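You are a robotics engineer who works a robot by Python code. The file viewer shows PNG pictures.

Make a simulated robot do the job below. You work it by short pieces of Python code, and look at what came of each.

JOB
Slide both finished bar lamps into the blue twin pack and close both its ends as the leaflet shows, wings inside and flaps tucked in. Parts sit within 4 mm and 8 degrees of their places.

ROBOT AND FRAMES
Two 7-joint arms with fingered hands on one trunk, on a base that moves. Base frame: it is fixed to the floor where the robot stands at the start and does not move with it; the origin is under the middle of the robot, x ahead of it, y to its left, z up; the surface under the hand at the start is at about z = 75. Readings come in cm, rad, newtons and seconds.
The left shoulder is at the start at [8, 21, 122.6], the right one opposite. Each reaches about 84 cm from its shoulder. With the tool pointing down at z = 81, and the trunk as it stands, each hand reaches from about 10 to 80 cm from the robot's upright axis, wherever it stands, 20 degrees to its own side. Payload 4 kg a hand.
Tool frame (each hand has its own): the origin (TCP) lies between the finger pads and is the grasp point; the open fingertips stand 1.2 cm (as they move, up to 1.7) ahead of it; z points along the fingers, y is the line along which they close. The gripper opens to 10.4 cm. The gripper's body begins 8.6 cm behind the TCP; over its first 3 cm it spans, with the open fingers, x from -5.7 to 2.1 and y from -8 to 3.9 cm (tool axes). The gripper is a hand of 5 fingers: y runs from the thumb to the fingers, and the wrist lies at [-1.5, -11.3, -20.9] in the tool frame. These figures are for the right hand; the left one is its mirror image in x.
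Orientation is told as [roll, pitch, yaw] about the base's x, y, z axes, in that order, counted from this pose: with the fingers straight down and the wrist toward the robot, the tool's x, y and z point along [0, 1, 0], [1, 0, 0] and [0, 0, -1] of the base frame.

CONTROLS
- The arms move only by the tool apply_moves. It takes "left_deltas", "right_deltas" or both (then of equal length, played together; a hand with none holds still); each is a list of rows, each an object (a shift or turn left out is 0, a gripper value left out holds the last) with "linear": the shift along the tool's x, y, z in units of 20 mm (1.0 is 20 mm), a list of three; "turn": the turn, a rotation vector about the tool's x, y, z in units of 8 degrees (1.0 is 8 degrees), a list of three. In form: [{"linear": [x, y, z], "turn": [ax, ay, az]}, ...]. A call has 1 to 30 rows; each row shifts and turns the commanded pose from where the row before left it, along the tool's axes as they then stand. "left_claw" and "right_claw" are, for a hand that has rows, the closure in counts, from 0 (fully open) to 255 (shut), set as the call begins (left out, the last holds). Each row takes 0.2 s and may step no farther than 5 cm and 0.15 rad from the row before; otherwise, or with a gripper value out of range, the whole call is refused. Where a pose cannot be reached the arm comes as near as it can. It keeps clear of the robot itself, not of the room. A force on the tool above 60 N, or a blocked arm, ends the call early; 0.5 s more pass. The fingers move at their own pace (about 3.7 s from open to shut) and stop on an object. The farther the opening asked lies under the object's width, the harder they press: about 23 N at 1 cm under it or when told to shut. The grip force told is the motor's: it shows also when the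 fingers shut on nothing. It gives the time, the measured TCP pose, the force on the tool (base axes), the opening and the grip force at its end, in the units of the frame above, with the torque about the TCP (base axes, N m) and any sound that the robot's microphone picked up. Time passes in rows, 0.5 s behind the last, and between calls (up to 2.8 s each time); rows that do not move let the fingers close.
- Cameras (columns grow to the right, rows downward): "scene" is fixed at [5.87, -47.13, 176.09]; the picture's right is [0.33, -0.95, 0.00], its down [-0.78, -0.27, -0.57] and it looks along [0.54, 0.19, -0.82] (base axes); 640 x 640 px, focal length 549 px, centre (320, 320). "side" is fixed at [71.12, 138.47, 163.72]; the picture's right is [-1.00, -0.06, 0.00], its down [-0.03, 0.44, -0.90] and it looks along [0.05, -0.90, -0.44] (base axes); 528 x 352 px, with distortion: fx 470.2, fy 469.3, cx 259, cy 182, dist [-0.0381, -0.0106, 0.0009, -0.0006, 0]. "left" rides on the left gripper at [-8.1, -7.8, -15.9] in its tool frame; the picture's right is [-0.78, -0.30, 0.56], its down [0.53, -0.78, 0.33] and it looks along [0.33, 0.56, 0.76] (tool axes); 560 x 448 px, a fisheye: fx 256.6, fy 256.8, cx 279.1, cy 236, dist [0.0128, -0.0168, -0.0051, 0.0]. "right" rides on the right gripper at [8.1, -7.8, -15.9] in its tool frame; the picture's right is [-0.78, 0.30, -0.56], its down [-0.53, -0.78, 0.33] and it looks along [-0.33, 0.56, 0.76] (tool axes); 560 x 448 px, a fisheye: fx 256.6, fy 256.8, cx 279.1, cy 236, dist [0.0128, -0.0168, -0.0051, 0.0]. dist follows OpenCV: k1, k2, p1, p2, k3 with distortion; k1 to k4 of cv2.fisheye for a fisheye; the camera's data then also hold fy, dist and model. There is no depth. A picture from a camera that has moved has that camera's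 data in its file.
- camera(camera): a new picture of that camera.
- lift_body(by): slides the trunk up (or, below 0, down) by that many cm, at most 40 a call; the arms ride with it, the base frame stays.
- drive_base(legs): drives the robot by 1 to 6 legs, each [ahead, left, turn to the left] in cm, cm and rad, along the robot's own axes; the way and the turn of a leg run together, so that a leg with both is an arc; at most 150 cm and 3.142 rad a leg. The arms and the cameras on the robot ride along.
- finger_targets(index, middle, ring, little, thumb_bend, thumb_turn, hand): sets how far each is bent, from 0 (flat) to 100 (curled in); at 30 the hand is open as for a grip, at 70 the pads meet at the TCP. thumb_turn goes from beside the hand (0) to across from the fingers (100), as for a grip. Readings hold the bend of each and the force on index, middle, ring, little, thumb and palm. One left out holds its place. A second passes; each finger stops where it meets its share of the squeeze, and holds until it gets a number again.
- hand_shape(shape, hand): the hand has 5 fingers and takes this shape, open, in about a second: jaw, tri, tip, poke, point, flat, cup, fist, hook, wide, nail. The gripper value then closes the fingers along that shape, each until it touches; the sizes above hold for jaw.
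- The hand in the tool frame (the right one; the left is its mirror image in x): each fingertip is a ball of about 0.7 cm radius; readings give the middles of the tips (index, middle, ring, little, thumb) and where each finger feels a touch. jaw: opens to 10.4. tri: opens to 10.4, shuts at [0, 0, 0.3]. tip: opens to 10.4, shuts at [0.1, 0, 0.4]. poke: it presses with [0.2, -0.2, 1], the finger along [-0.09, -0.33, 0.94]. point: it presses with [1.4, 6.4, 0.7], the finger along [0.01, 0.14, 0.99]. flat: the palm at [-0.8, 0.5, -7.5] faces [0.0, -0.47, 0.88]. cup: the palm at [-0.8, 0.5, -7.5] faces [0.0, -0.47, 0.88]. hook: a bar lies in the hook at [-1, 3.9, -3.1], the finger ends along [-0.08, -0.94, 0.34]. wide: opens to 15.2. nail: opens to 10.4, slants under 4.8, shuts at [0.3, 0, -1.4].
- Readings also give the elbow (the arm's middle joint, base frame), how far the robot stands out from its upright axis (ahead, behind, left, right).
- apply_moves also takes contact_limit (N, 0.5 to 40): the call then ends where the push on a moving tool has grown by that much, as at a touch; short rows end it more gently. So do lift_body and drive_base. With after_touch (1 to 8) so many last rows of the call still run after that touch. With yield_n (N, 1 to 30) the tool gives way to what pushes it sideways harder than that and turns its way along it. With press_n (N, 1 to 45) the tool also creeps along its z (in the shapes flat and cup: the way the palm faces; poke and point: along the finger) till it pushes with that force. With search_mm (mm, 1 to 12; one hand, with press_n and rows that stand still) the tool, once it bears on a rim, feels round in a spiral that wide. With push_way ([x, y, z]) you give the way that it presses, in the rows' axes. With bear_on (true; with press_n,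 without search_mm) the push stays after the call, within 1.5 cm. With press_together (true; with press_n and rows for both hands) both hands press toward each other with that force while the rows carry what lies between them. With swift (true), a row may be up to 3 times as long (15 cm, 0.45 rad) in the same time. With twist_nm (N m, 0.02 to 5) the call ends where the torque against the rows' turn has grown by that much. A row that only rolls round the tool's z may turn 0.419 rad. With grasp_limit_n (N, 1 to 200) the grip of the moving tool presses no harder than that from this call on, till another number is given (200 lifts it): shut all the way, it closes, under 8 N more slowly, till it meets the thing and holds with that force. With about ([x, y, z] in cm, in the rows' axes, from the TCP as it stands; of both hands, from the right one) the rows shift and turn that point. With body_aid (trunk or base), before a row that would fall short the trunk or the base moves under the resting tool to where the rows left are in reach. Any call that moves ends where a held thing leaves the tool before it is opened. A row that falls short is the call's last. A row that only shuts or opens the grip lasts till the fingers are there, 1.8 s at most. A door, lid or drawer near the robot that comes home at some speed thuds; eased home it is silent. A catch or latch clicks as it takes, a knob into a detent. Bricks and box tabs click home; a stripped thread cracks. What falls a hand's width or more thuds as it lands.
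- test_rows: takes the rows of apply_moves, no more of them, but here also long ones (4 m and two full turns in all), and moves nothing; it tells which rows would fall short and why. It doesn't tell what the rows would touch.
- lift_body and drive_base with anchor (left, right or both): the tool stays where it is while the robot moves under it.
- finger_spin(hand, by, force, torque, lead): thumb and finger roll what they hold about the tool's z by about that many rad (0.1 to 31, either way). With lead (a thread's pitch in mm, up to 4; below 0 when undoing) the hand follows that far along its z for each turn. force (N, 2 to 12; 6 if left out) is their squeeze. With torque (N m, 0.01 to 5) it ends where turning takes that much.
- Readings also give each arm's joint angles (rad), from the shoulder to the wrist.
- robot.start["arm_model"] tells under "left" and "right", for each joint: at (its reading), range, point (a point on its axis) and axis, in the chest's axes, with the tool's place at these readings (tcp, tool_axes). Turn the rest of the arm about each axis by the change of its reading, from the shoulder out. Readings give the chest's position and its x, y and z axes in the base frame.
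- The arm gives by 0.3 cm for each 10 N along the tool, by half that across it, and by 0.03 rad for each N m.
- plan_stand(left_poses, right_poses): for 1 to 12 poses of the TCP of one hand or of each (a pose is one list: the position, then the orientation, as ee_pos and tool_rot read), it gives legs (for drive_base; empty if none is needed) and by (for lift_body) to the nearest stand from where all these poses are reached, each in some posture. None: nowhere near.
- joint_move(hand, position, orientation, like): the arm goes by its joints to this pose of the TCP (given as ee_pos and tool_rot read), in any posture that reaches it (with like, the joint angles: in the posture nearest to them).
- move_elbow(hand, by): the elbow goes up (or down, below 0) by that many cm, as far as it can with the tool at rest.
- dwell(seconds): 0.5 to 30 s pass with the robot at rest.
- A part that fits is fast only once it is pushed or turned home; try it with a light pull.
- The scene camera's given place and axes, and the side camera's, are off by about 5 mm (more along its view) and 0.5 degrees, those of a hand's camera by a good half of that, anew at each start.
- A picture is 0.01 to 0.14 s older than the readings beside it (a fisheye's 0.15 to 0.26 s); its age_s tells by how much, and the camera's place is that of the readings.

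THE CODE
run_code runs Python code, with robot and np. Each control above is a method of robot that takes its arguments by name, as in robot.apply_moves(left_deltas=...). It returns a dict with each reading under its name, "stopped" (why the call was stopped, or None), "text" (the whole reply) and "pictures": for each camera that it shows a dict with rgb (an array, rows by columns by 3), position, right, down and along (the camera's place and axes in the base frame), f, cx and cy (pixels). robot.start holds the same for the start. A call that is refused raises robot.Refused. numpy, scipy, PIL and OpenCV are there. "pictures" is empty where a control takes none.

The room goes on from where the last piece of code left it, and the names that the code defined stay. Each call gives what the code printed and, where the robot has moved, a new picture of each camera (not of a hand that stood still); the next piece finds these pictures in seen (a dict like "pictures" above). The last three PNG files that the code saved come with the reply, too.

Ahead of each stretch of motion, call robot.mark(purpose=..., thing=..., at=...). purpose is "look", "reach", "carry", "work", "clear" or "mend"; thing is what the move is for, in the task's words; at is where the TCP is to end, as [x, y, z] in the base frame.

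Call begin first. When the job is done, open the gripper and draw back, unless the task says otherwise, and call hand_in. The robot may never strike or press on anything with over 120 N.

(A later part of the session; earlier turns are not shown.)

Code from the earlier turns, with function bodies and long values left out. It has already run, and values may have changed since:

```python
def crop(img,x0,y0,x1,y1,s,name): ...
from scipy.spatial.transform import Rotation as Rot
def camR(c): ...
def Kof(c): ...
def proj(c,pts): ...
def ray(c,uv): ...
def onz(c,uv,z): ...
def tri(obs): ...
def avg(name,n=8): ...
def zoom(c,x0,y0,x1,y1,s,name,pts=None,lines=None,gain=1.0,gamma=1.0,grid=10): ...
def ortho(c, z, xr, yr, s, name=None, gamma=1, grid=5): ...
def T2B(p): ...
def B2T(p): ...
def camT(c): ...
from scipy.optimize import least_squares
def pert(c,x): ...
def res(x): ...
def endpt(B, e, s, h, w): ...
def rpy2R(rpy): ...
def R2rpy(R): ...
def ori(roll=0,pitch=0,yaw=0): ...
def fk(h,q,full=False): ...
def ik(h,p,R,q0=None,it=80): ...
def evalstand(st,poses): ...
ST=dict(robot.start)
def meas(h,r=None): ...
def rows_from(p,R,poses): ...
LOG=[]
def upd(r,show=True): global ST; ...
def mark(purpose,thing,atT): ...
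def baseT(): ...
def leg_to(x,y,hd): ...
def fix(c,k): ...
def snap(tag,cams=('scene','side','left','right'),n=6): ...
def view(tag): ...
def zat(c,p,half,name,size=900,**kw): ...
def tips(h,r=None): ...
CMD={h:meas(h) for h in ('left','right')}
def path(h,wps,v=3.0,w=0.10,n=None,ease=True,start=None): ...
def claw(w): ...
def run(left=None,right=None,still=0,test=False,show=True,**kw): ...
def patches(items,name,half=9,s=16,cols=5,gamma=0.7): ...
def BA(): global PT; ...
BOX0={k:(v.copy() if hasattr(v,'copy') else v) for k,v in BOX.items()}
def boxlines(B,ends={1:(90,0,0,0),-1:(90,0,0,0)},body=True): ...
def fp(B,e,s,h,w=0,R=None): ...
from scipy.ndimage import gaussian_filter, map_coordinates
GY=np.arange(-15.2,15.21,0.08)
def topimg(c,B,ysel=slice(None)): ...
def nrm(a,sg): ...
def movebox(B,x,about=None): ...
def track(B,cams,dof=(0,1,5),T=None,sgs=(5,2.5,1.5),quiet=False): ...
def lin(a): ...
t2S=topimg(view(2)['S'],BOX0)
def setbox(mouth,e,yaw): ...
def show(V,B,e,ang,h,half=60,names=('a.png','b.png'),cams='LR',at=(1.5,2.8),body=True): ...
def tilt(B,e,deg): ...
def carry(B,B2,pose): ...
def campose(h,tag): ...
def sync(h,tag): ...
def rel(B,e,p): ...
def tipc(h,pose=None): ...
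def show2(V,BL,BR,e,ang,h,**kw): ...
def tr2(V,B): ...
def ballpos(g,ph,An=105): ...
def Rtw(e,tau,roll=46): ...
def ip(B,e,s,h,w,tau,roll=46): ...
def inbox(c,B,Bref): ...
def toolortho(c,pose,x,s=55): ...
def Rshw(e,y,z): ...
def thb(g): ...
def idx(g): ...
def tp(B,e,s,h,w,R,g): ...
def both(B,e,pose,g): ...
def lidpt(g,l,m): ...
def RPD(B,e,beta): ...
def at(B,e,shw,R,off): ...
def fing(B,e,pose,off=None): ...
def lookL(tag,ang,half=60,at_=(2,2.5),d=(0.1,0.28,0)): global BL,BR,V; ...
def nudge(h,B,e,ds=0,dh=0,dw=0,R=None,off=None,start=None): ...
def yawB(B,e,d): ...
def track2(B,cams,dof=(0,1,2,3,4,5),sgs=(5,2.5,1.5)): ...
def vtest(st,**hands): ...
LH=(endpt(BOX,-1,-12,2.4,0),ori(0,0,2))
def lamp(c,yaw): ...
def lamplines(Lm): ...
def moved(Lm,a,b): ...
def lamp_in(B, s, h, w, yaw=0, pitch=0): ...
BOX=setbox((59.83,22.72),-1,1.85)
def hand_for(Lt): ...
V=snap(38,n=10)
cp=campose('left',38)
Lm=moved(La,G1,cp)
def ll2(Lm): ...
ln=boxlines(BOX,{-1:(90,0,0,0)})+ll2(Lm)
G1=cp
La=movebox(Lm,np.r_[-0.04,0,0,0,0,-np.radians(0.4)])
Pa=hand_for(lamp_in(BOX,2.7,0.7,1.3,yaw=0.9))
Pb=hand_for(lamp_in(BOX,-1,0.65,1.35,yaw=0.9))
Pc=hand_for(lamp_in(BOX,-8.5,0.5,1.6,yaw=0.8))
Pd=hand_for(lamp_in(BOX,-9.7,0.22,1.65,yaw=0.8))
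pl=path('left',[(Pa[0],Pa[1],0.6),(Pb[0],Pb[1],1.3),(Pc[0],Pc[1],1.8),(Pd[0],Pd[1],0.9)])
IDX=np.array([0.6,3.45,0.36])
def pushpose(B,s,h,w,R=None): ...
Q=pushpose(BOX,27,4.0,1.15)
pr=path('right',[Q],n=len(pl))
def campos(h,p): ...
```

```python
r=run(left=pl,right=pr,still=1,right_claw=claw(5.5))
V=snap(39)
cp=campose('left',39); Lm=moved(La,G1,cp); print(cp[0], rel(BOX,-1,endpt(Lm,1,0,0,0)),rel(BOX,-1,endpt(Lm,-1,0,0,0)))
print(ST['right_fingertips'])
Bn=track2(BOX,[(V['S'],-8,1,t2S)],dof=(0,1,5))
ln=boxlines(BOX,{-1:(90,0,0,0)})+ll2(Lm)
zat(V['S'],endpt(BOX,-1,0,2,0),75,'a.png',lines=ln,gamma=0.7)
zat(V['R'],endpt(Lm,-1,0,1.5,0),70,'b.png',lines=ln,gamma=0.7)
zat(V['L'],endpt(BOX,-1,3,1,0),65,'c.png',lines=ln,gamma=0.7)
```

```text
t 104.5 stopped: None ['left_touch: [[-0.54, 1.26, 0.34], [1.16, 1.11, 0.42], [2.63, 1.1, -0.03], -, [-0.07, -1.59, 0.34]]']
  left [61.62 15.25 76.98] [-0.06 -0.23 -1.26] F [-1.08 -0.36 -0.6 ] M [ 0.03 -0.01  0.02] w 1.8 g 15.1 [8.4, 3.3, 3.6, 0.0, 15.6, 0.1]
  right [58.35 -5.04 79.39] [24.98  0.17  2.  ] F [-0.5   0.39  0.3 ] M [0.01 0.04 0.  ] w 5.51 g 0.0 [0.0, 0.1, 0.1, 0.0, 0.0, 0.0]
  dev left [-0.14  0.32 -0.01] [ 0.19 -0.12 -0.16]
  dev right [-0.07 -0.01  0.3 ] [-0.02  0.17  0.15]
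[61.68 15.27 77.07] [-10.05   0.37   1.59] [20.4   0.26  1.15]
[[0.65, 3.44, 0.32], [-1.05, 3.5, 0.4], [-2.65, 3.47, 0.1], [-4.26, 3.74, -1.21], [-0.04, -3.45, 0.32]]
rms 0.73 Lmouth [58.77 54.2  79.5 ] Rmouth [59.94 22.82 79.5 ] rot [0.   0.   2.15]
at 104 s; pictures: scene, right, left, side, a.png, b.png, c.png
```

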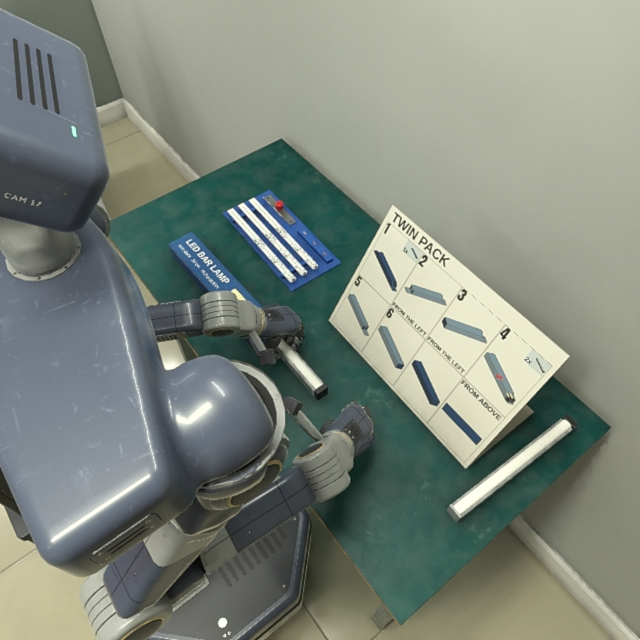

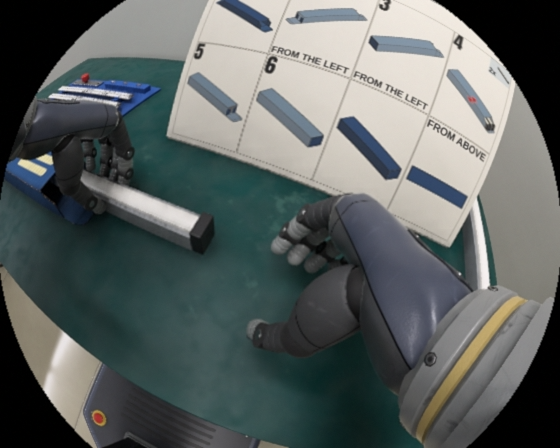

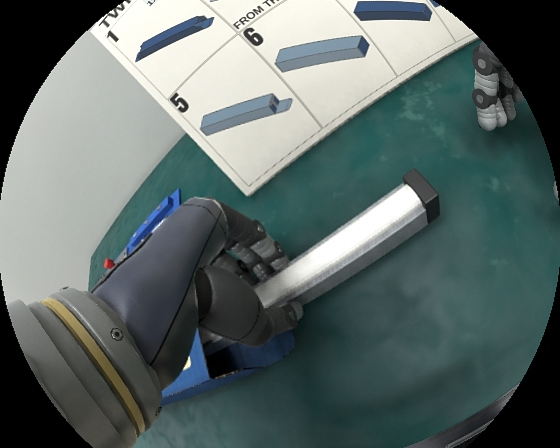

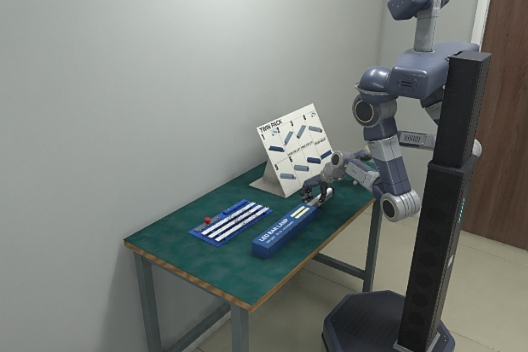

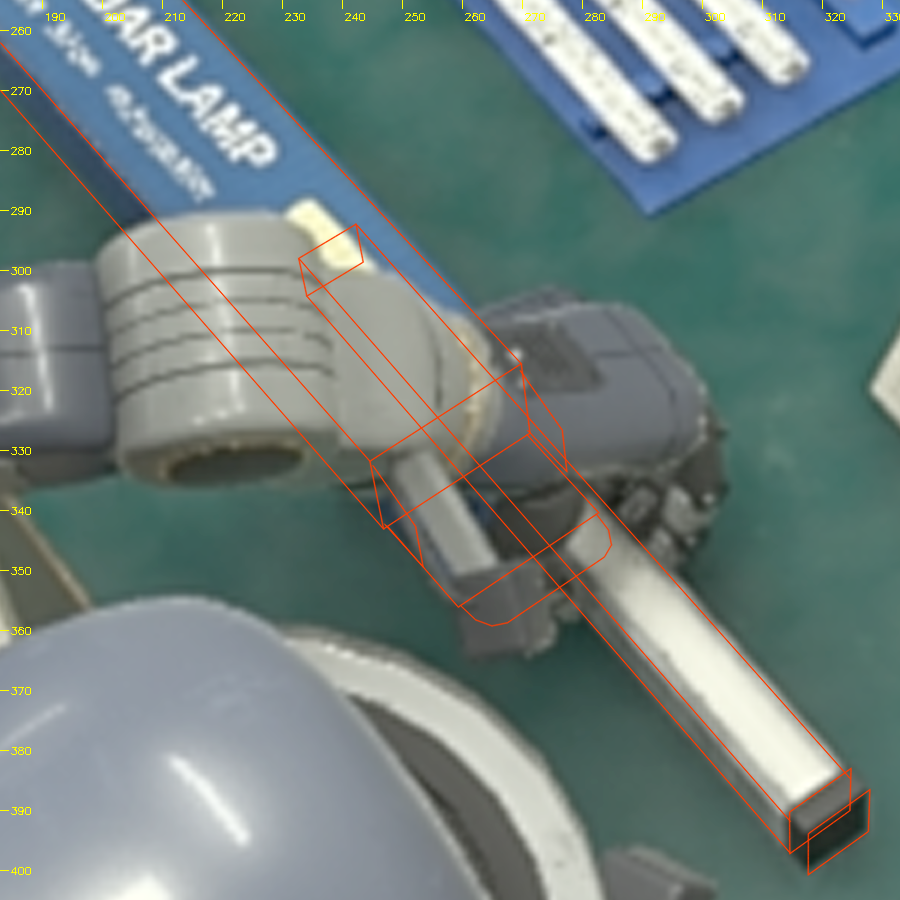

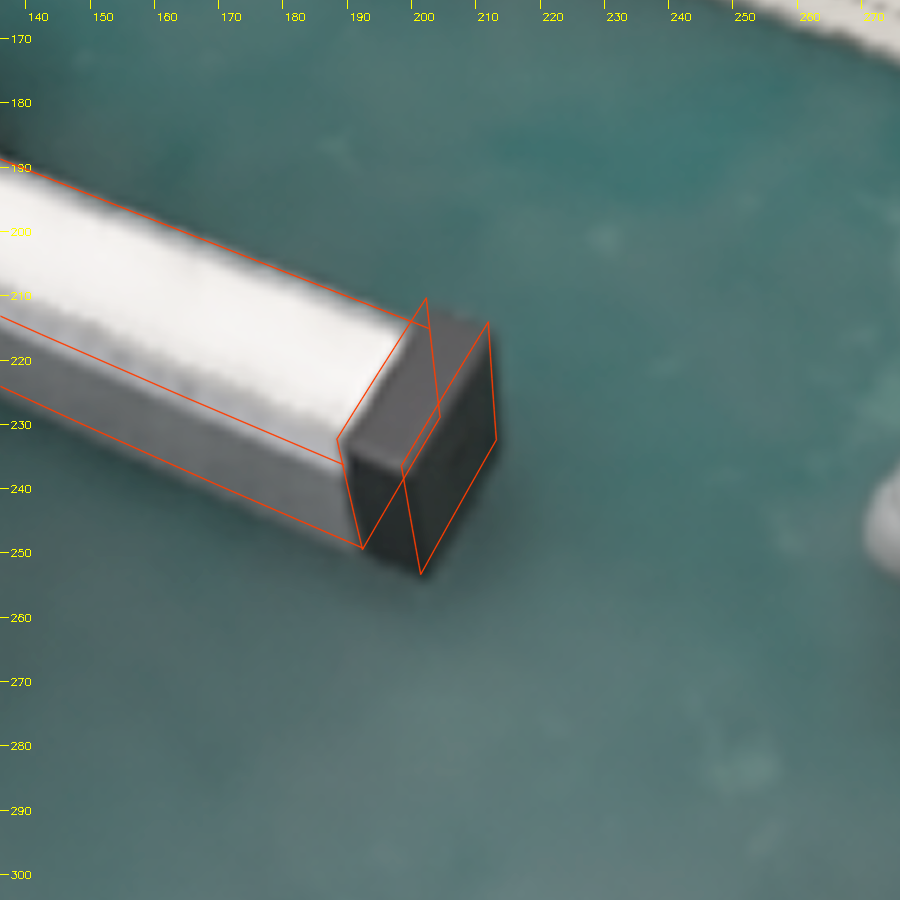

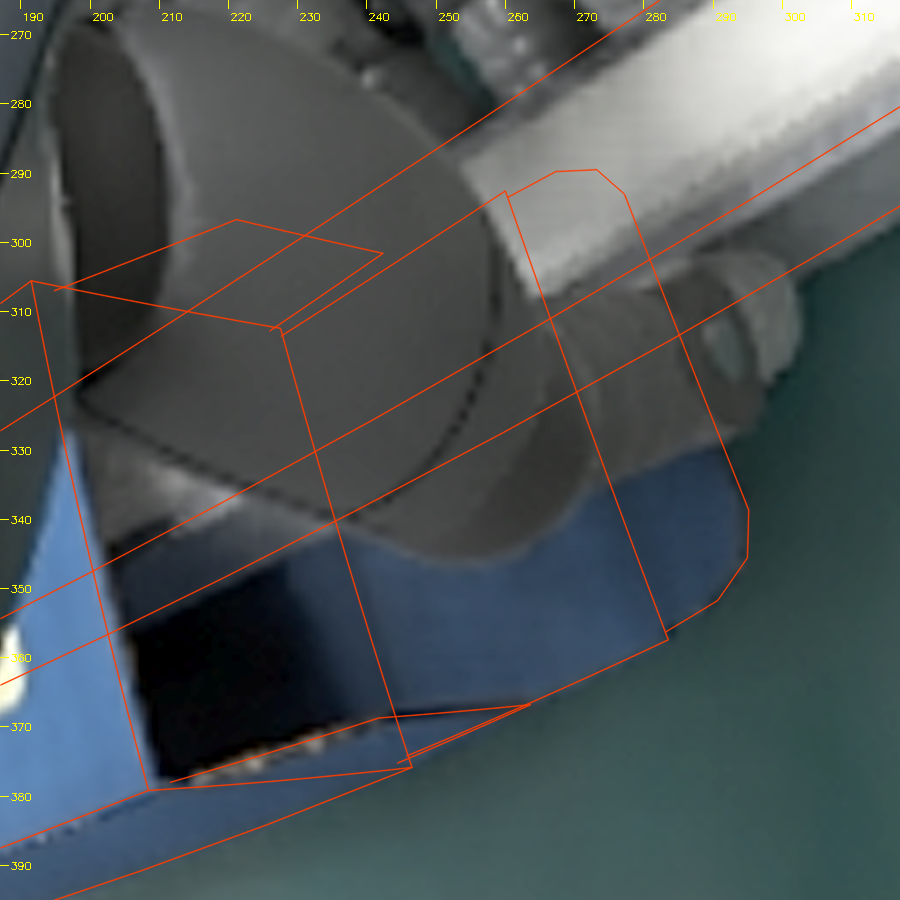

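```python
CMD['left']=cp; CMD['right']=campose('right',39)
print(ST['chest position'],baseT())
for sL in (-12,-13.5,-15):
    LHx=(endpt(BOX,-1,sL,2.4,0.25),BOX['R']@ori())
    for ro in (25,30):
        R=BOX['R']@ori(ro)
        print(sL,ro,np.linalg.norm(campos('left',LHx)-campos('right',pushpose(BOX,0.1,2.6,1.3,R))),end=' ')
        vtest((*baseT()[0],0,ST['chest position'][2]),left=[(cp[0]+[0,0,6],cp[1]),LHx,LHx,LHx],right=[pushpose(BOX,24,2.6,1.2,R),pushpose(BOX,22,2.6,1.2,R),pushpose(BOX,10,2.6,1.3,R),pushpose(BOX,0.1,2.6,1.3,R)])
for i,s in enumerate(LOG):
    p,R=meas('left',s); print(i,s.get('t'),p,np.degrees(R2rpy(R)),s['left_gripper_width'],s.get('stopped'))
```

```text
[27.43, -9.83, 122.64] (array([28.47,  6.73]), np.float64(0.00093997016610603))
-12 25 5.218101823893079 (np.float64(28.465602241699983), np.float64(6.731484904337587), 0, 122.64) every row is in reach
-12 30 6.484958096636828 (np.float64(28.465602241699983), np.float64(6.731484904337587), 0, 122.64) every row is in reach
-13.5 25 6.457707042279247 (np.float64(28.465602241699983), np.float64(6.731484904337587), 0, 122.64) every row is in reach
-13.5 30 7.823625114356241 (np.float64(28.465602241699983), np.float64(6.731484904337587), 0, 122.64) every row is in reach
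-15 25 7.789439892783671 (np.float64(28.465602241699983), np.float64(6.731484904337587), 0, 122.64) every row is in reach
-15 30 9.212140812256175 (np.float64(28.465602241699983), np.float64(6.731484904337587), 0, 122.64) every row is in reach
0 2.9 [ 62.48  64.16 100.45] [-0.17  0.17  0.51] 10.38 None
1 3.8 [ 62.25  63.94 100.46] [-0.06  0.06  0.57] 10.38 None
2 7.4 [58.44 62.42 77.19] [-46.01  -0.11   0.11] 2.15 None
3 10.8 [58.32 55.99 77.71] [-46.01  -0.06  -0.  ] 7.82 None
4 15.1 [58.1  55.12 77.2 ] [-45.95  -0.11   0.17] 1.91 None
5 16.2 [58.29 60.47 77.49] [-46.12  -0.06  -0.  ] 1.49 stopped in row 4 (left hand): the held thing left the tool; the commanded pose is now the measured one
6 18.9 [58.12 60.2  76.89] [-45.95  -0.11   0.11] 1.52 None
7 20.9 [58.08 59.35 79.66] [-45.95  -0.11   0.11] 1.69 None
8 23.3 [58.16 57.47 80.12] [-45.95  -0.11  -0.06] 1.8 None
9 25.6 [57.98 53.23 79.45] [-46.12  -0.11   0.05] 0.9 None
10 28.8 [58.2  61.1  77.13] [-45.78   0.4   -0.35] 1.84 None
11 31.1 [58.13 58.67 78.72] [-42.   -20.63 -21.03] 1.54 None
12 33.4 [58.   57.46 76.98] [-42.06 -20.45 -20.92] 1.62 None
13 35.3 [58.77 59.89 78.43] [-32.09 -35.29 -19.48] 1.7 None
14 37.4 [58.63 57.1  79.19] [-32.09 -34.95 -19.43] 4.59 None
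15 39.7 [58.8  56.77 81.85] [-31.57 -35.29 -19.31] 4.83 stopped in row 8 (left hand): the force on the tool changed by as much as was asked; the commanded pose now lies on the row's line, as far along as the tool got
16 42.1 [56.81 58.59 82.23] [  0.23 -23.09 -91.1 ] 4.73 None
17 43.4 [56.82 58.59 82.24] [  0.23 -23.2  -90.99] 3.22 None
18 45.3 [57.04 57.39 82.15] [  0.23 -23.2  -90.99] 3.18 None
19 48.2 [57.21 56.42 79.51] [ -0.06 -26.64 -91.16] 3.19 None
20 49.8 [57.15 56.3  79.57] [ -0.06 -26.64 -91.16] 3.18 None
21 51.2 [57.14 56.33 79.56] [ -0.06 -26.64 -91.16] 0.26 None
22 56.2 [57.07 55.94 80.2 ] [ -0.  -36.1 -89.1] 0.74 None
23 57.9 [57.06 55.88 80.89] [  0.4  -30.71 -89.9 ] 1.03 stopped in row 2 (left hand): the held thing left the tool; the commanded pose is now the measured one
24 59.2 [57.03 55.91 80.92] [  0.29 -30.83 -89.84] 1.22 None
25 61.0 [57.04 55.82 81.91] [  0.29 -30.83 -89.84] 1.96 None
26 63.5 [57.18 56.32 82.6 ] [  0.17 -57.93 -91.05] 1.71 None
27 64.3 [57.56 55.92 82.72] [  0.11 -57.81 -91.1 ] 1.32 None
28 65.8 [57.51 55.93 82.75] [  0.11 -57.81 -91.1 ] 1.3 None
29 68.4 [57.53 55.39 82.52] [  0.11 -57.81 -91.1 ] 0.51 None
30 69.2 [57.44 55.59 82.38] [  0.23 -57.93 -91.1 ] 0.86 stopped in row 2 (left hand): the held thing left the tool; the commanded pose is now the measured one
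31 71.3 [57.64 55.02 82.38] [  0.23 -57.87 -90.99] 0.57 None
32 74.2 [57.4  53.84 82.83] [  0.17 -57.75 -91.16] 0.66 None
33 75.4 [57.5  53.47 82.68] [ -0.   -57.64 -90.87] 0.69 None
34 76.7 [57.5  56.03 84.72] [ -0.11 -52.02 -90.76] 0.62 None
35 77.6 [57.5  56.01 84.73] [ -0.11 -52.02 -90.76] 10.07 None
36 81.5 [68.21 78.06 91.13] [-0.23 -3.21  1.66] 10.39 None
37 85.6 [68.22 77.95 91.05] [-0.17 -3.27  1.6 ] 10.39 None
38 88.4 [79.37 35.73 91.1 ] [-0.17 -3.21  0.97] 10.39 None
39 90.8 [96.77 42.97 80.61] [-0.06 -1.15  2.46] 5.01 None
40 92.0 [96.8  43.2  76.82] [-0.11 -0.11  2.4 ] 5.01 None
41 94.5 [96.8  43.18 76.84] [-0.29 -0.06  2.29] 1.91 None
42 96.2 [93.83 43.11 83.87] [0.11 0.11 2.46] 1.81 None
43 101.1 [61.95  1.86 77.69] [-0.4  -0.06 -1.26] 1.8 None
44 104.5 [61.62 15.25 76.98] [-0.06 -0.23 -1.26] 1.8 None
at 104 s; pictures: scene, side
```

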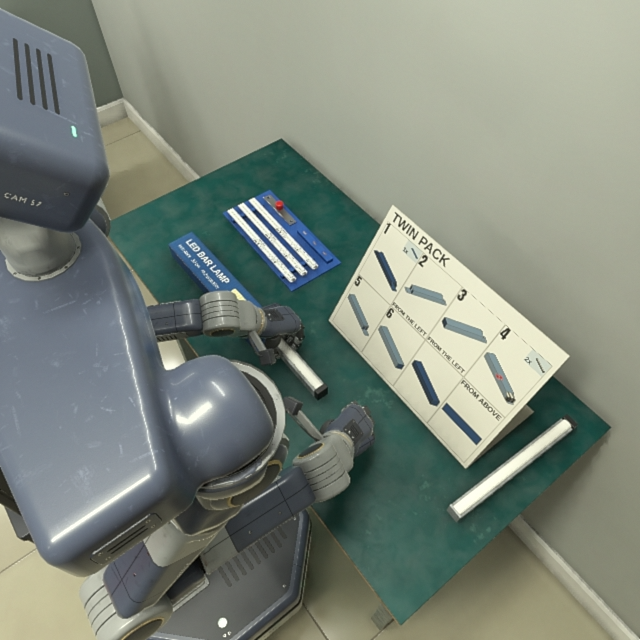

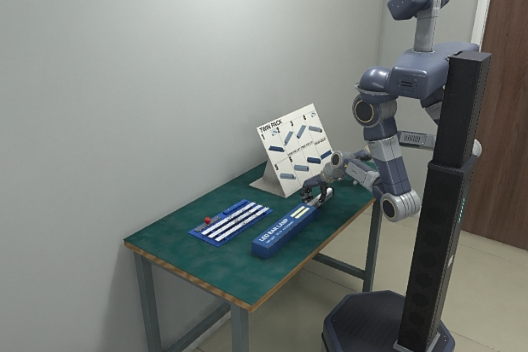

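```python
print([ (np.degrees(R2rpy(meas('right',LOG[i])[1])).round(1),meas('right',LOG[i])[0]) for i in (2,3,4,5)], BOX0['c'],np.degrees(Rot.from_matrix(BOX0['R']).as_rotvec()))
L1=Lm
LH=(endpt(BOX,-1,-14.5,2.3,0.25),BOX['R']@ori(0,0,-1.2))
p0=CMD['left']
pl=[p0]*3+path('left',[(p0[0]+[0,0.3,3.5],None,1.8),(p0[0]+[-0.6,5,6.2],None),(LH[0]+[0.1,-3.5,5.6],LH[1]),(LH[0]+[0,-0.3,3.2],None,2.2),(LH[0],None,1.6)],v=3.4)
Q=pushpose(BOX,21.8,2.6,1.1)
pr=path('right',[Q],n=len(pl))
for a in pl: print(rel(BOX,-1,a[0]))
mark('reach','twin pack',LH[0])
r=run(left=pl,right=pr,left_claw=claw(8.8),still=1)
V=snap(40)
print(rel(BOX,-1,campose('left',40)[0]),[rel(BOX,-1,t) for t in tips('left')])
ln=boxlines(BOX,{-1:(90,0,0,0)})+ll2(L1)
zat(V['R'],endpt(L1,-1,0,1.5,0),70,'b.png',lines=ln,gamma=0.7,pts=tips('right'))
zat(V['L'],endpt(BOX,-1,-5,3,0),120,'c.png',lines=ln,gamma=0.7)
```

```text
[(array([-0.1,  0.2,  0.2]), array([58.43, 46.19, 77.48])), (array([-0.1,  0.2,  0.2]), array([58.44, 46.19, 77.5 ])), (array([-0.1,  0.2,  0.2]), array([58.44, 46.18, 77.5 ])), (array([ 0.3, -0.1,  0.2]), array([58.4 , 46.42, 77.81]))] [58.44 38.48 75.02] [0.  0.  0.2]
[7.51 2.05 1.61]
[7.51 2.05 1.61]
[7.51 2.05 1.61]
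[7.5  2.78 1.61]
[7.39 4.29 1.61]
[6.91 6.08 1.59]
[3.7  8.03 1.28]
[0.33 8.24 0.99]
[-3.34  8.2   0.68]
[-6.99  8.1   0.42]
[-10.09   7.97   0.26]
[-12.41   7.41   0.23]
[-14.08   5.83   0.24]
[-14.38   4.34   0.25]
[-14.49   2.98   0.25]
[-14.5    2.3    0.25]
t 108.1 stopped: None []
  left [59.53 37.06 77.07] [-0.06  0.34  0.45] F [ 0.06 -0.08 -0.8 ] M [ 0.03 -0.06  0.01] w 8.8 g 0.1 [0.0, 0.0, 0.1, 0.0, 0.0, 0.1]
  right [58.28  0.32 77.85] [24.98  0.06  2.  ] F [-0.78  0.09 -0.6 ] M [-0.01  0.    0.02] w 5.51 g 0.1 [0.0, 0.0, 0.1, 0.1, 0.1, 0.1]
  dev left [-0.08 -0.16 -0.25] [-0.06  0.34 -0.19]
  dev right [0.07 0.16 0.16] [-0.02  0.06  0.15]
[-14.45   2.13   0.2 ] [array([-13.65,   1.61,   5.23]), array([-15.32,   1.67,   5.37]), array([-16.99,   1.85,   5.44]), array([-18.53,   3.53,   5.39]), array([-14.45,   1.82,  -5.09])]
at 108 s; pictures: scene, right, left, side, b.png, c.png
```

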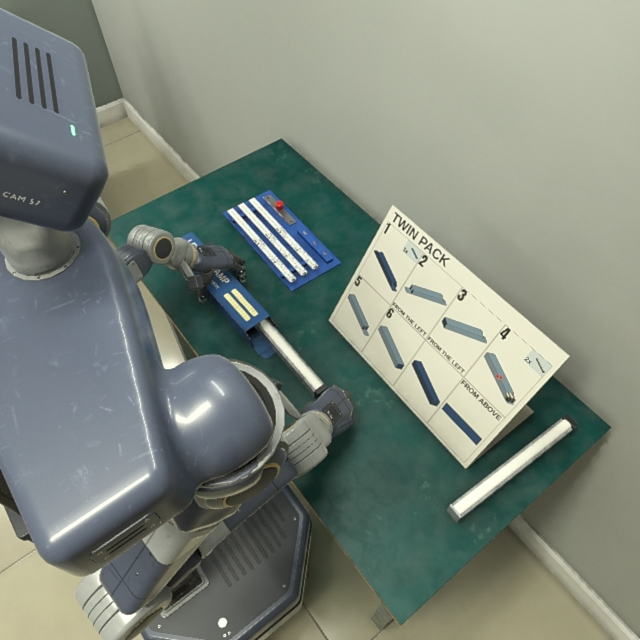

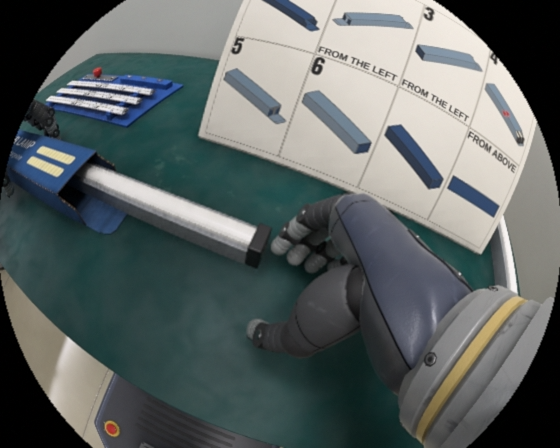

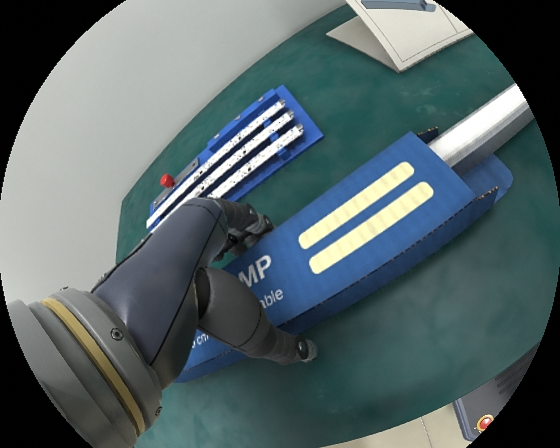

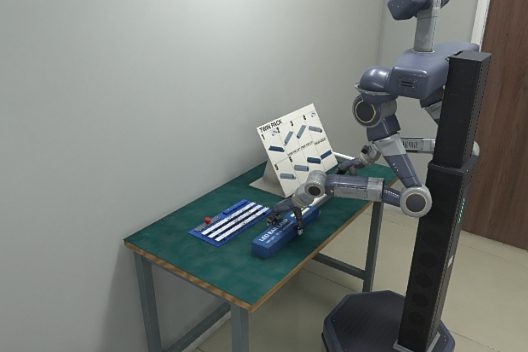

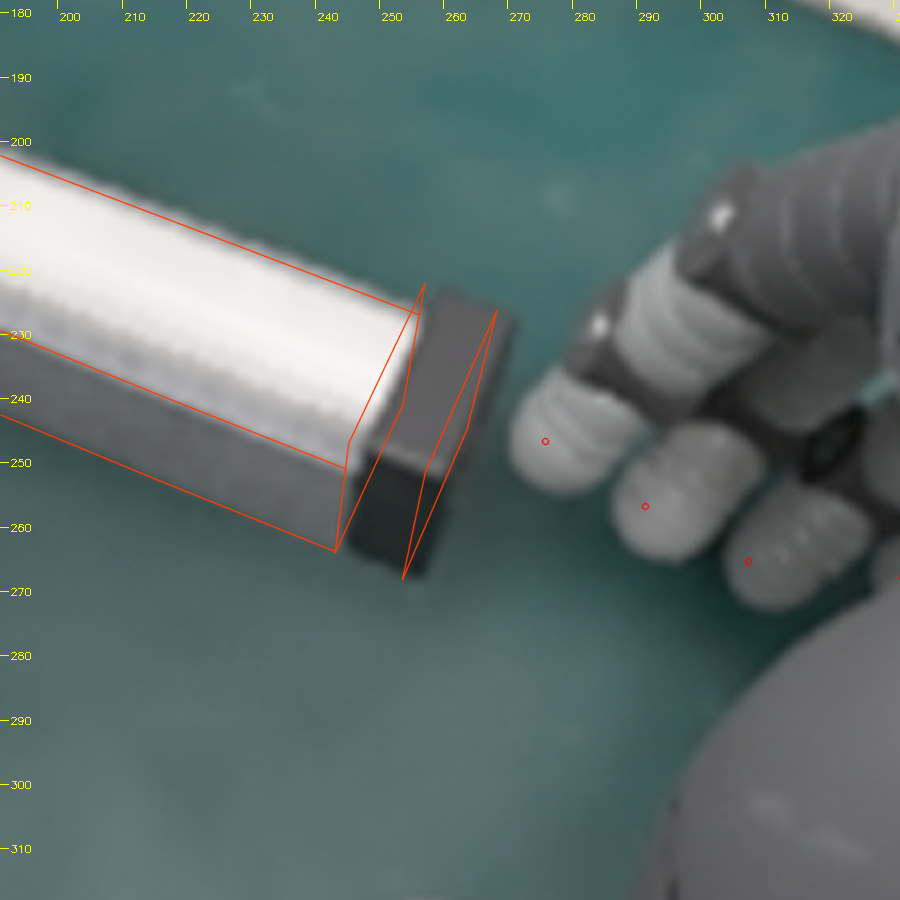

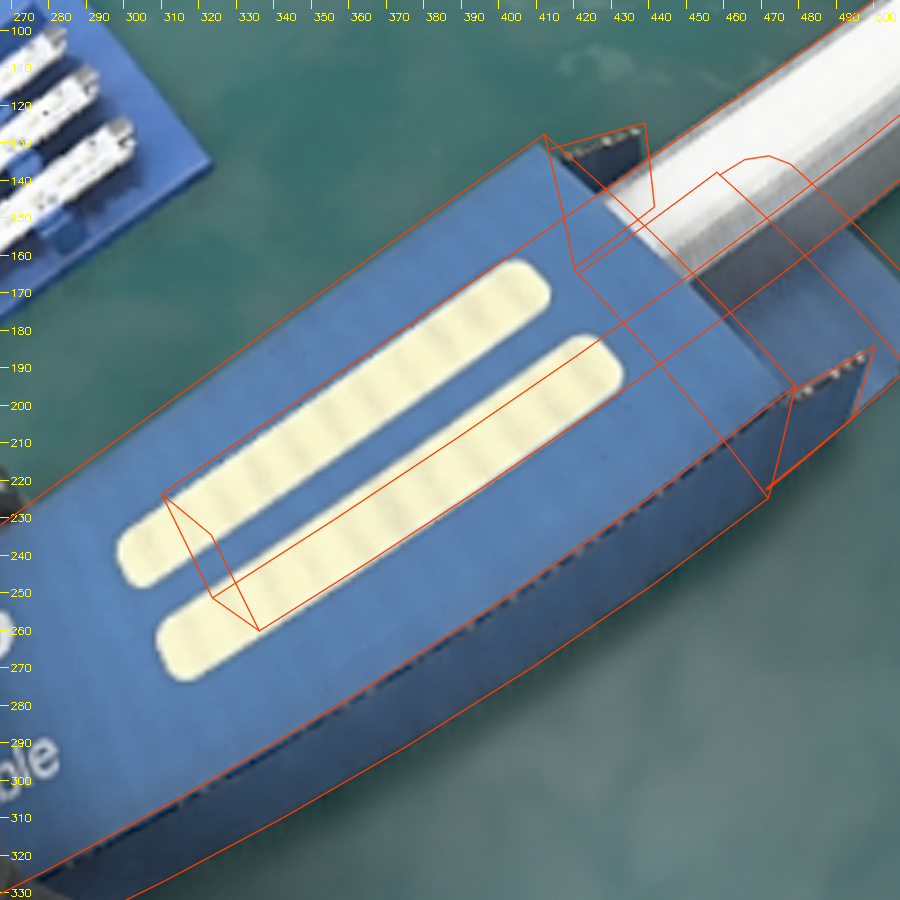

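```python
V40=V
B40=track2(BOX,[(V['S'],-15,-4,t2S)],dof=(0,1,5))
print(GY.min(),GY.max())
CMD['left']=campose('left',40)
pl=path('left',[(CMD['left'][0]+[0.08,0,0.15],None)],n=2)
r=run(left=pl,left_claw=claw(4.5),grasp_limit_n=12,still=4)
V=snap(41)
B41=track2(BOX,[(V['S'],-15,-4,t2S)],dof=(0,1,5))
ln=boxlines(B41,{-1:(90,0,0,0)})+ll2(L1)
zat(V['R'],endpt(L1,-1,-10,1.5,0),120,'b.png',lines=ln,gamma=0.7,pts=tips('right'))
zat(V['L'],endpt(BOX,-1,-5,3,0),120,'c.png',lines=ln,gamma=0.7)
```

```text
rms 0.09 Lmouth [58.89 54.17 79.5 ] Rmouth [59.84 22.79 79.5 ] rot [0.   0.   1.73]
-15.2 15.200000000000028
t 110.0 stopped: None ['left_touch: [[-0.59, 3.22, 0.36], [1.09, 3.23, 0.31], [2.82, 3.19, -0.01], -, [0.05, -3.16, 0.27]]']
  left [59.72 37.17 77.27] [-0.06  0.29  0.34] F [-0.84 -1.27 -0.2 ] M [ 0.01  0.04 -0.01] w 5.92 g 12.2 [6.1, 2.4, 2.0, 0.0, 11.0, 0.0]
  right [58.27  0.3  77.85] [24.98  0.06  2.  ] F [ 0.31  0.08 -0.3 ] M [0.02 0.01 0.  ] w 5.51 g 0.0 [0.1, 0.0, 0.1, 0.1, 0.0, 0.0]
  dev left [ 0.08 -0.   -0.03] [ 0.09 -0.03 -0.2 ]
rms 0.10 Lmouth [59.37 54.24 79.5 ] Rmouth [59.85 22.84 79.5 ] rot [0.   0.   0.87]
at 110 s; pictures: scene, left, side, b.png, c.png
```

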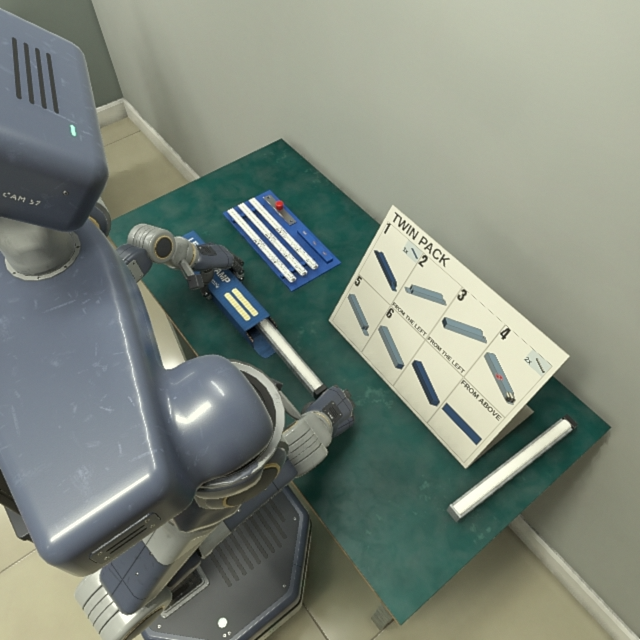

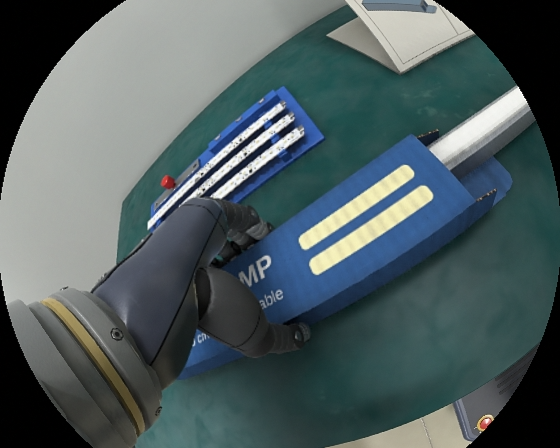

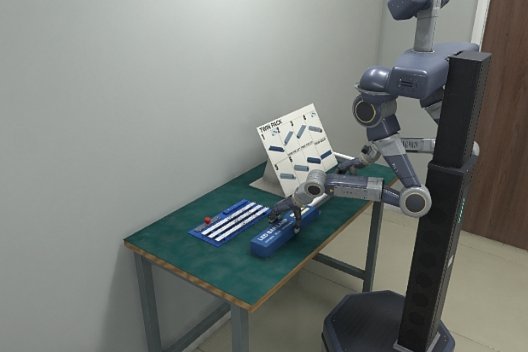

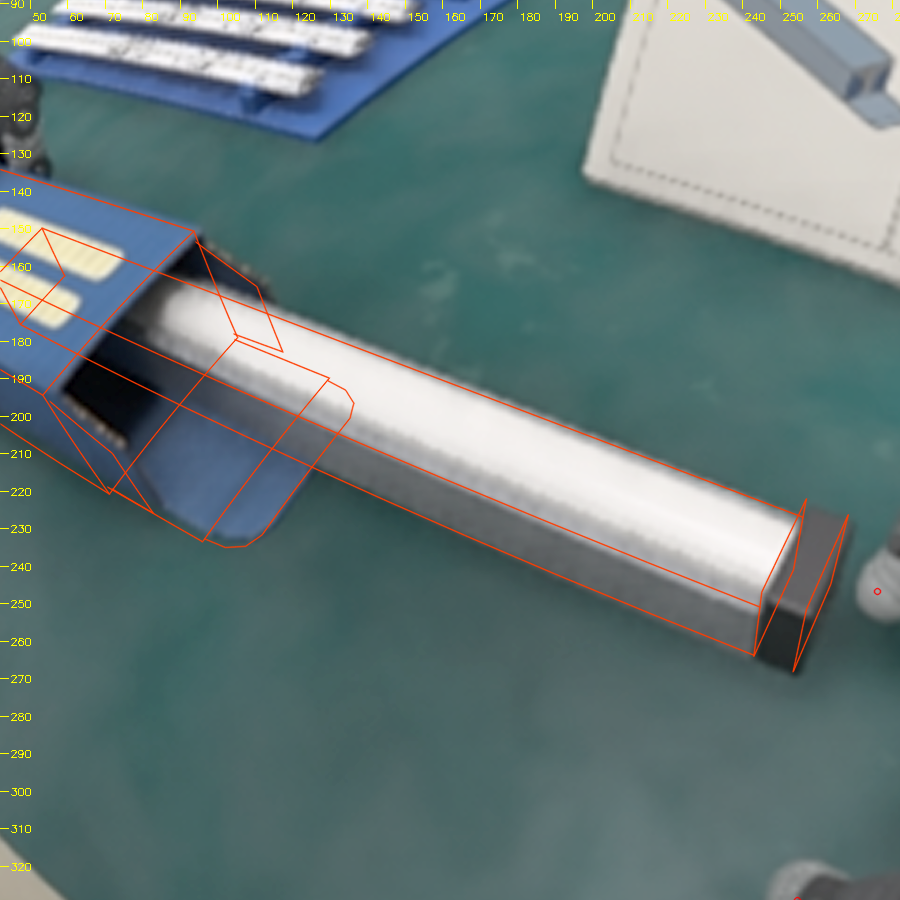

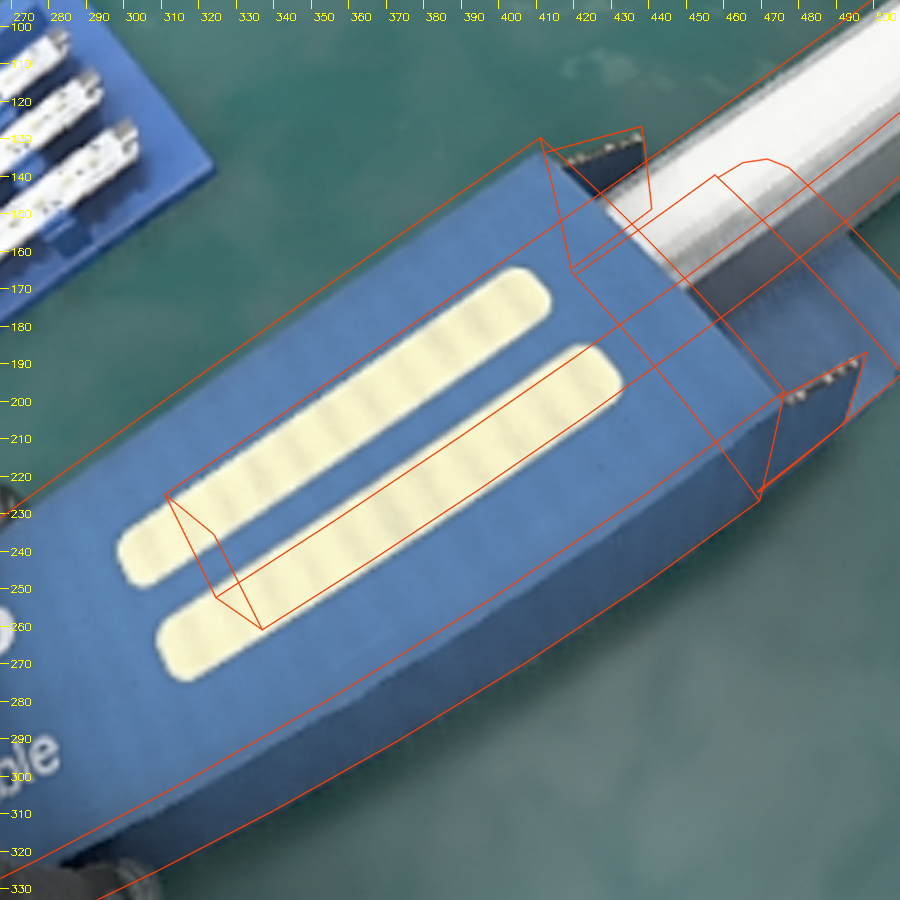

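```python
BOX=setbox((59.85,22.78),-1,0.9)
print('cap',rel(BOX,-1,endpt(L1,-1,0,0,0)),'nose',rel(BOX,-1,endpt(L1,1,0,0,0)))
CMD['left']=campose('left',41); CMD['right']=campose('right',41); GL=CMD['left']
print(rel(BOX,-1,CMD['right'][0]+CMD['right'][1]@IDX))
A=pushpose(BOX,20.5,2.6,1.2); B_=pushpose(BOX,3.5,2.6,1.2); C=pushpose(BOX,0.6,2.6,1.2)
pr=path('right',[(A[0],A[1],0.8),(B_[0],B_[1],1.8),(C[0],C[1],0.9)])
mark('work','bar lamp',pushpose(BOX,0.1,2.6,1.2)[0])
r=run(right=pr,still=1)
V=snap(42)
cp=campose('right',42); print(rel(BOX,-1,cp[0]+cp[1]@IDX))
si=rel(BOX,-1,cp[0]+cp[1]@IDX)[0]
L1=lamp_in(BOX,si-0.6-30.45,0.15,1.5)
ln=boxlines(BOX,{-1:(90,0,0,0)})+lamplines(L1)[1:3]
zat(V['R'],endpt(BOX,-1,1,2.5,0),60,'b.png',lines=ln,gamma=0.6,pts=tips('right'))
zat(V['L'],endpt(BOX,-1,1,3,0),60,'c.png',lines=ln,gamma=0.7,pts=tips('right'))
```

```text
cap [20.44  0.26  1.46] nose [-10.01   0.37   1.4 ]
[21.87  2.62  1.55]
t 113.9 stopped: None ['left_touch: [[-0.55, 3.27, 0.42], [1.07, 3.19, 0.35], [2.79, 3.19, -0.02], -, [0.06, -3.23, 0.28]]', 'right_touch: [[0.93, 3.58, 1.02], -, -, -, -]']
  left [59.6  37.2  77.39] [-0.23  0.29  0.51] F [-0.28  0.06 -1.  ] M [0.01 0.06 0.  ] w 5.92 g 11.4 [6.3, 2.5, 1.8, 0.0, 10.6, 0.1]
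  right [57.45 21.74 77.73] [24.52 -0.29  0.97] F [-0.17 -0.11  0.7 ] M [ 0.01 -0.   -0.02] w 5.48 g 0.0 [0.3, 0.0, 0.0, 0.1, 0.0, 0.0]
  dev right [-0.17  0.3   0.04] [-0.47 -0.29  0.07]
[0.53 2.53 1.08]
at 114 s; pictures: scene, right, side, b.png, c.png
```

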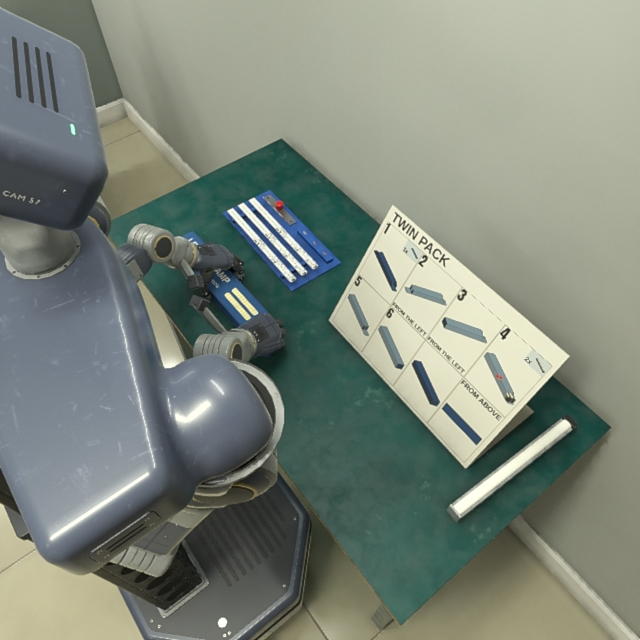

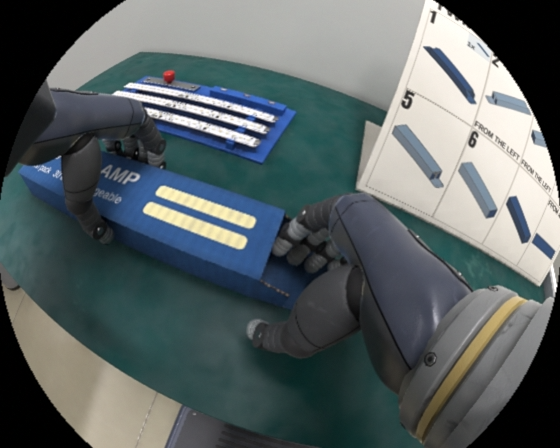

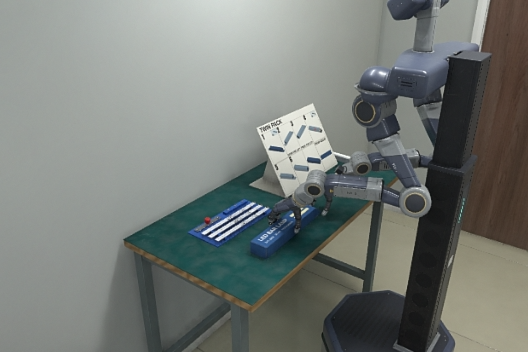

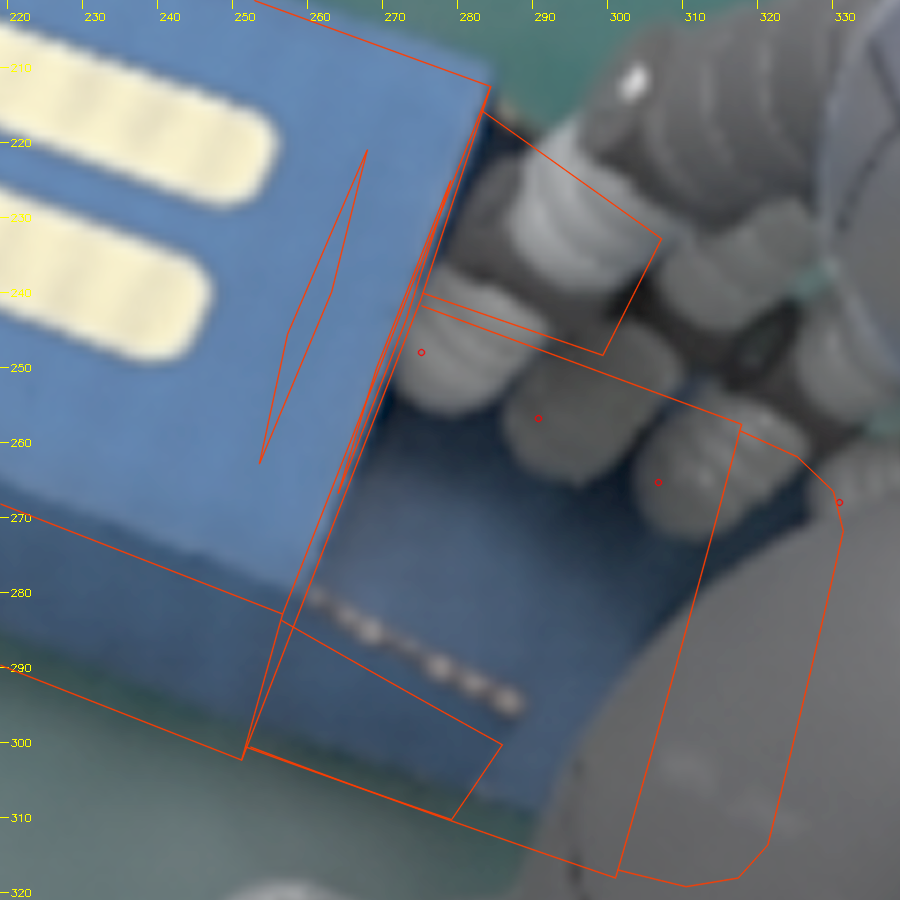

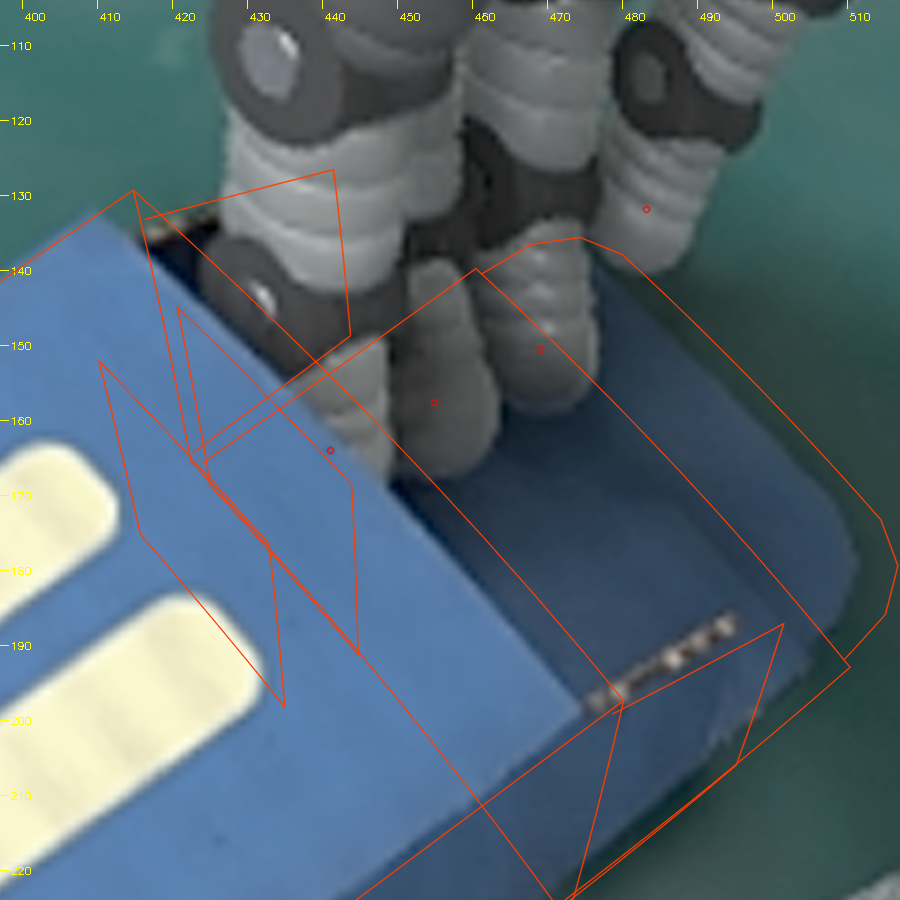

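```python
from scipy.ndimage import gaussian_filter
def edgefit(c,B,segs,dof=(0,1,2,3,4,5),rng=5,it=3,prior=0.3):
    # segs: list of (p0,p1) in box coords (s,h,w) of the right end
    img=c['rgb'].astype(float); sc=np.array([1,1,1,.02,.02,.02])
    def full(x):
        f=np.zeros(6); f[list(dof)]=x; return f*sc
    ab=endpt(B,-1,0,B['H'],0); x=np.zeros(len(dof))
    Q=np.concatenate([np.linspace(a,b,max(3,int(np.linalg.norm(np.subtract(a,b))*3))) for a,b in segs])
    D=np.concatenate([np.tile(np.subtract(b,a)/np.linalg.norm(np.subtract(b,a))*0.1,(max(3,int(np.linalg.norm(np.subtract(a,b))*3)),1)) for a,b in segs])
    P=lambda Bx,Q: proj(c,np.array([endpt(Bx,-1,*q) for q in Q]))
    for k in range(it):
        Bx=movebox(B,full(x),ab); uv=P(Bx,Q); t=P(Bx,Q+D)-uv; t/=np.linalg.norm(t,axis=1)[:,None]; n=t[:,::-1]*[1,-1]
        o=np.arange(-rng,rng+.01,0.2); g=0
        for ch in range(3):
            pr=sum(map_coordinates(img[...,ch],[uv[:,1,None]+n[:,1,None]*o+t[:,1,None]*d,uv[:,0,None]+n[:,0,None]*o+t[:,0,None]*d],order=3) for d in (-1,0,1))
            g=g+gaussian_filter(pr,(0,3),order=(0,1))**2
        tg=uv+n*o[g.argmax(1)][:,None]
        f=lambda x: np.r_[((P(movebox(B,full(x),ab),Q)-tg)*n).sum(1),prior*x]
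        s=least_squares(f,x,loss='cauchy',f_scale=0.6); x=s.x; rng=max(2,rng*0.6)
    Bx=movebox(B,full(x),ab)
    print('med %.2f'%np.median(np.abs(s.fun)),'Rmouth',endpt(Bx,-1,0,B['H'],0),'rot',np.degrees(Rot.from_matrix(Bx['R']).as_rotvec()))
    return Bx
Wb,Hb=3.275,4.48
segR=[((-0.3,Hb,-Wb),(-11,Hb,-Wb)),((-0.3,Hb,Wb),(-11,Hb,Wb)),((0,Hb,-3),(0,Hb,3)),((-0.3,0,-Wb),(-11,0,-Wb)),((-20,Hb,-Wb),(-28,Hb,-Wb))]
BR=edgefit(V['R'],BOX,segR,prior=2)
segL=[((-0.3,Hb,-Wb),(-13,Hb,-Wb)),((-0.3,Hb,Wb),(-11,Hb,Wb)),((0,Hb,-3),(0,Hb,3)),((-0.3,0,-Wb),(-12,0,-Wb))]
BL=edgefit(V['L'],BOX,segL,prior=2,rng=6)
zat(V['R'],endpt(BOX,-1,-3,2.5,0),100,'b.png',lines=boxlines(BR,{-1:(90,0,0,0)}),gamma=0.6,pts=tips('right'))
zat(V['L'],endpt(BOX,-1,-3,3,0),100,'c.png',lines=boxlines(BL,{-1:(90,0,0,0)}),gamma=0.7)
print(rel(BR,-1,cp[0]+cp[1]@IDX), rel(BR,-1,cp[0]+cp[1]@np.array([0.93,3.58,1.02])),ST['right_fingertips'])
```

```text
med 0.02 Rmouth [60.3  22.75 79.16] rot [-0.1  -2.09  1.69]
med 0.14 Rmouth [60.12 23.   79.13] rot [-0.05 -1.91  1.78]
[0.49 2.84 0.56] [-0.08  2.37  0.68] [[0.56, 3.4, 0.45], [-1.05, 3.5, 0.4], [-2.65, 3.47, 0.1], [-4.26, 3.74, -1.21], [-0.04, -3.45, 0.32]]
at 114 s; pictures: b.png, c.png
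```

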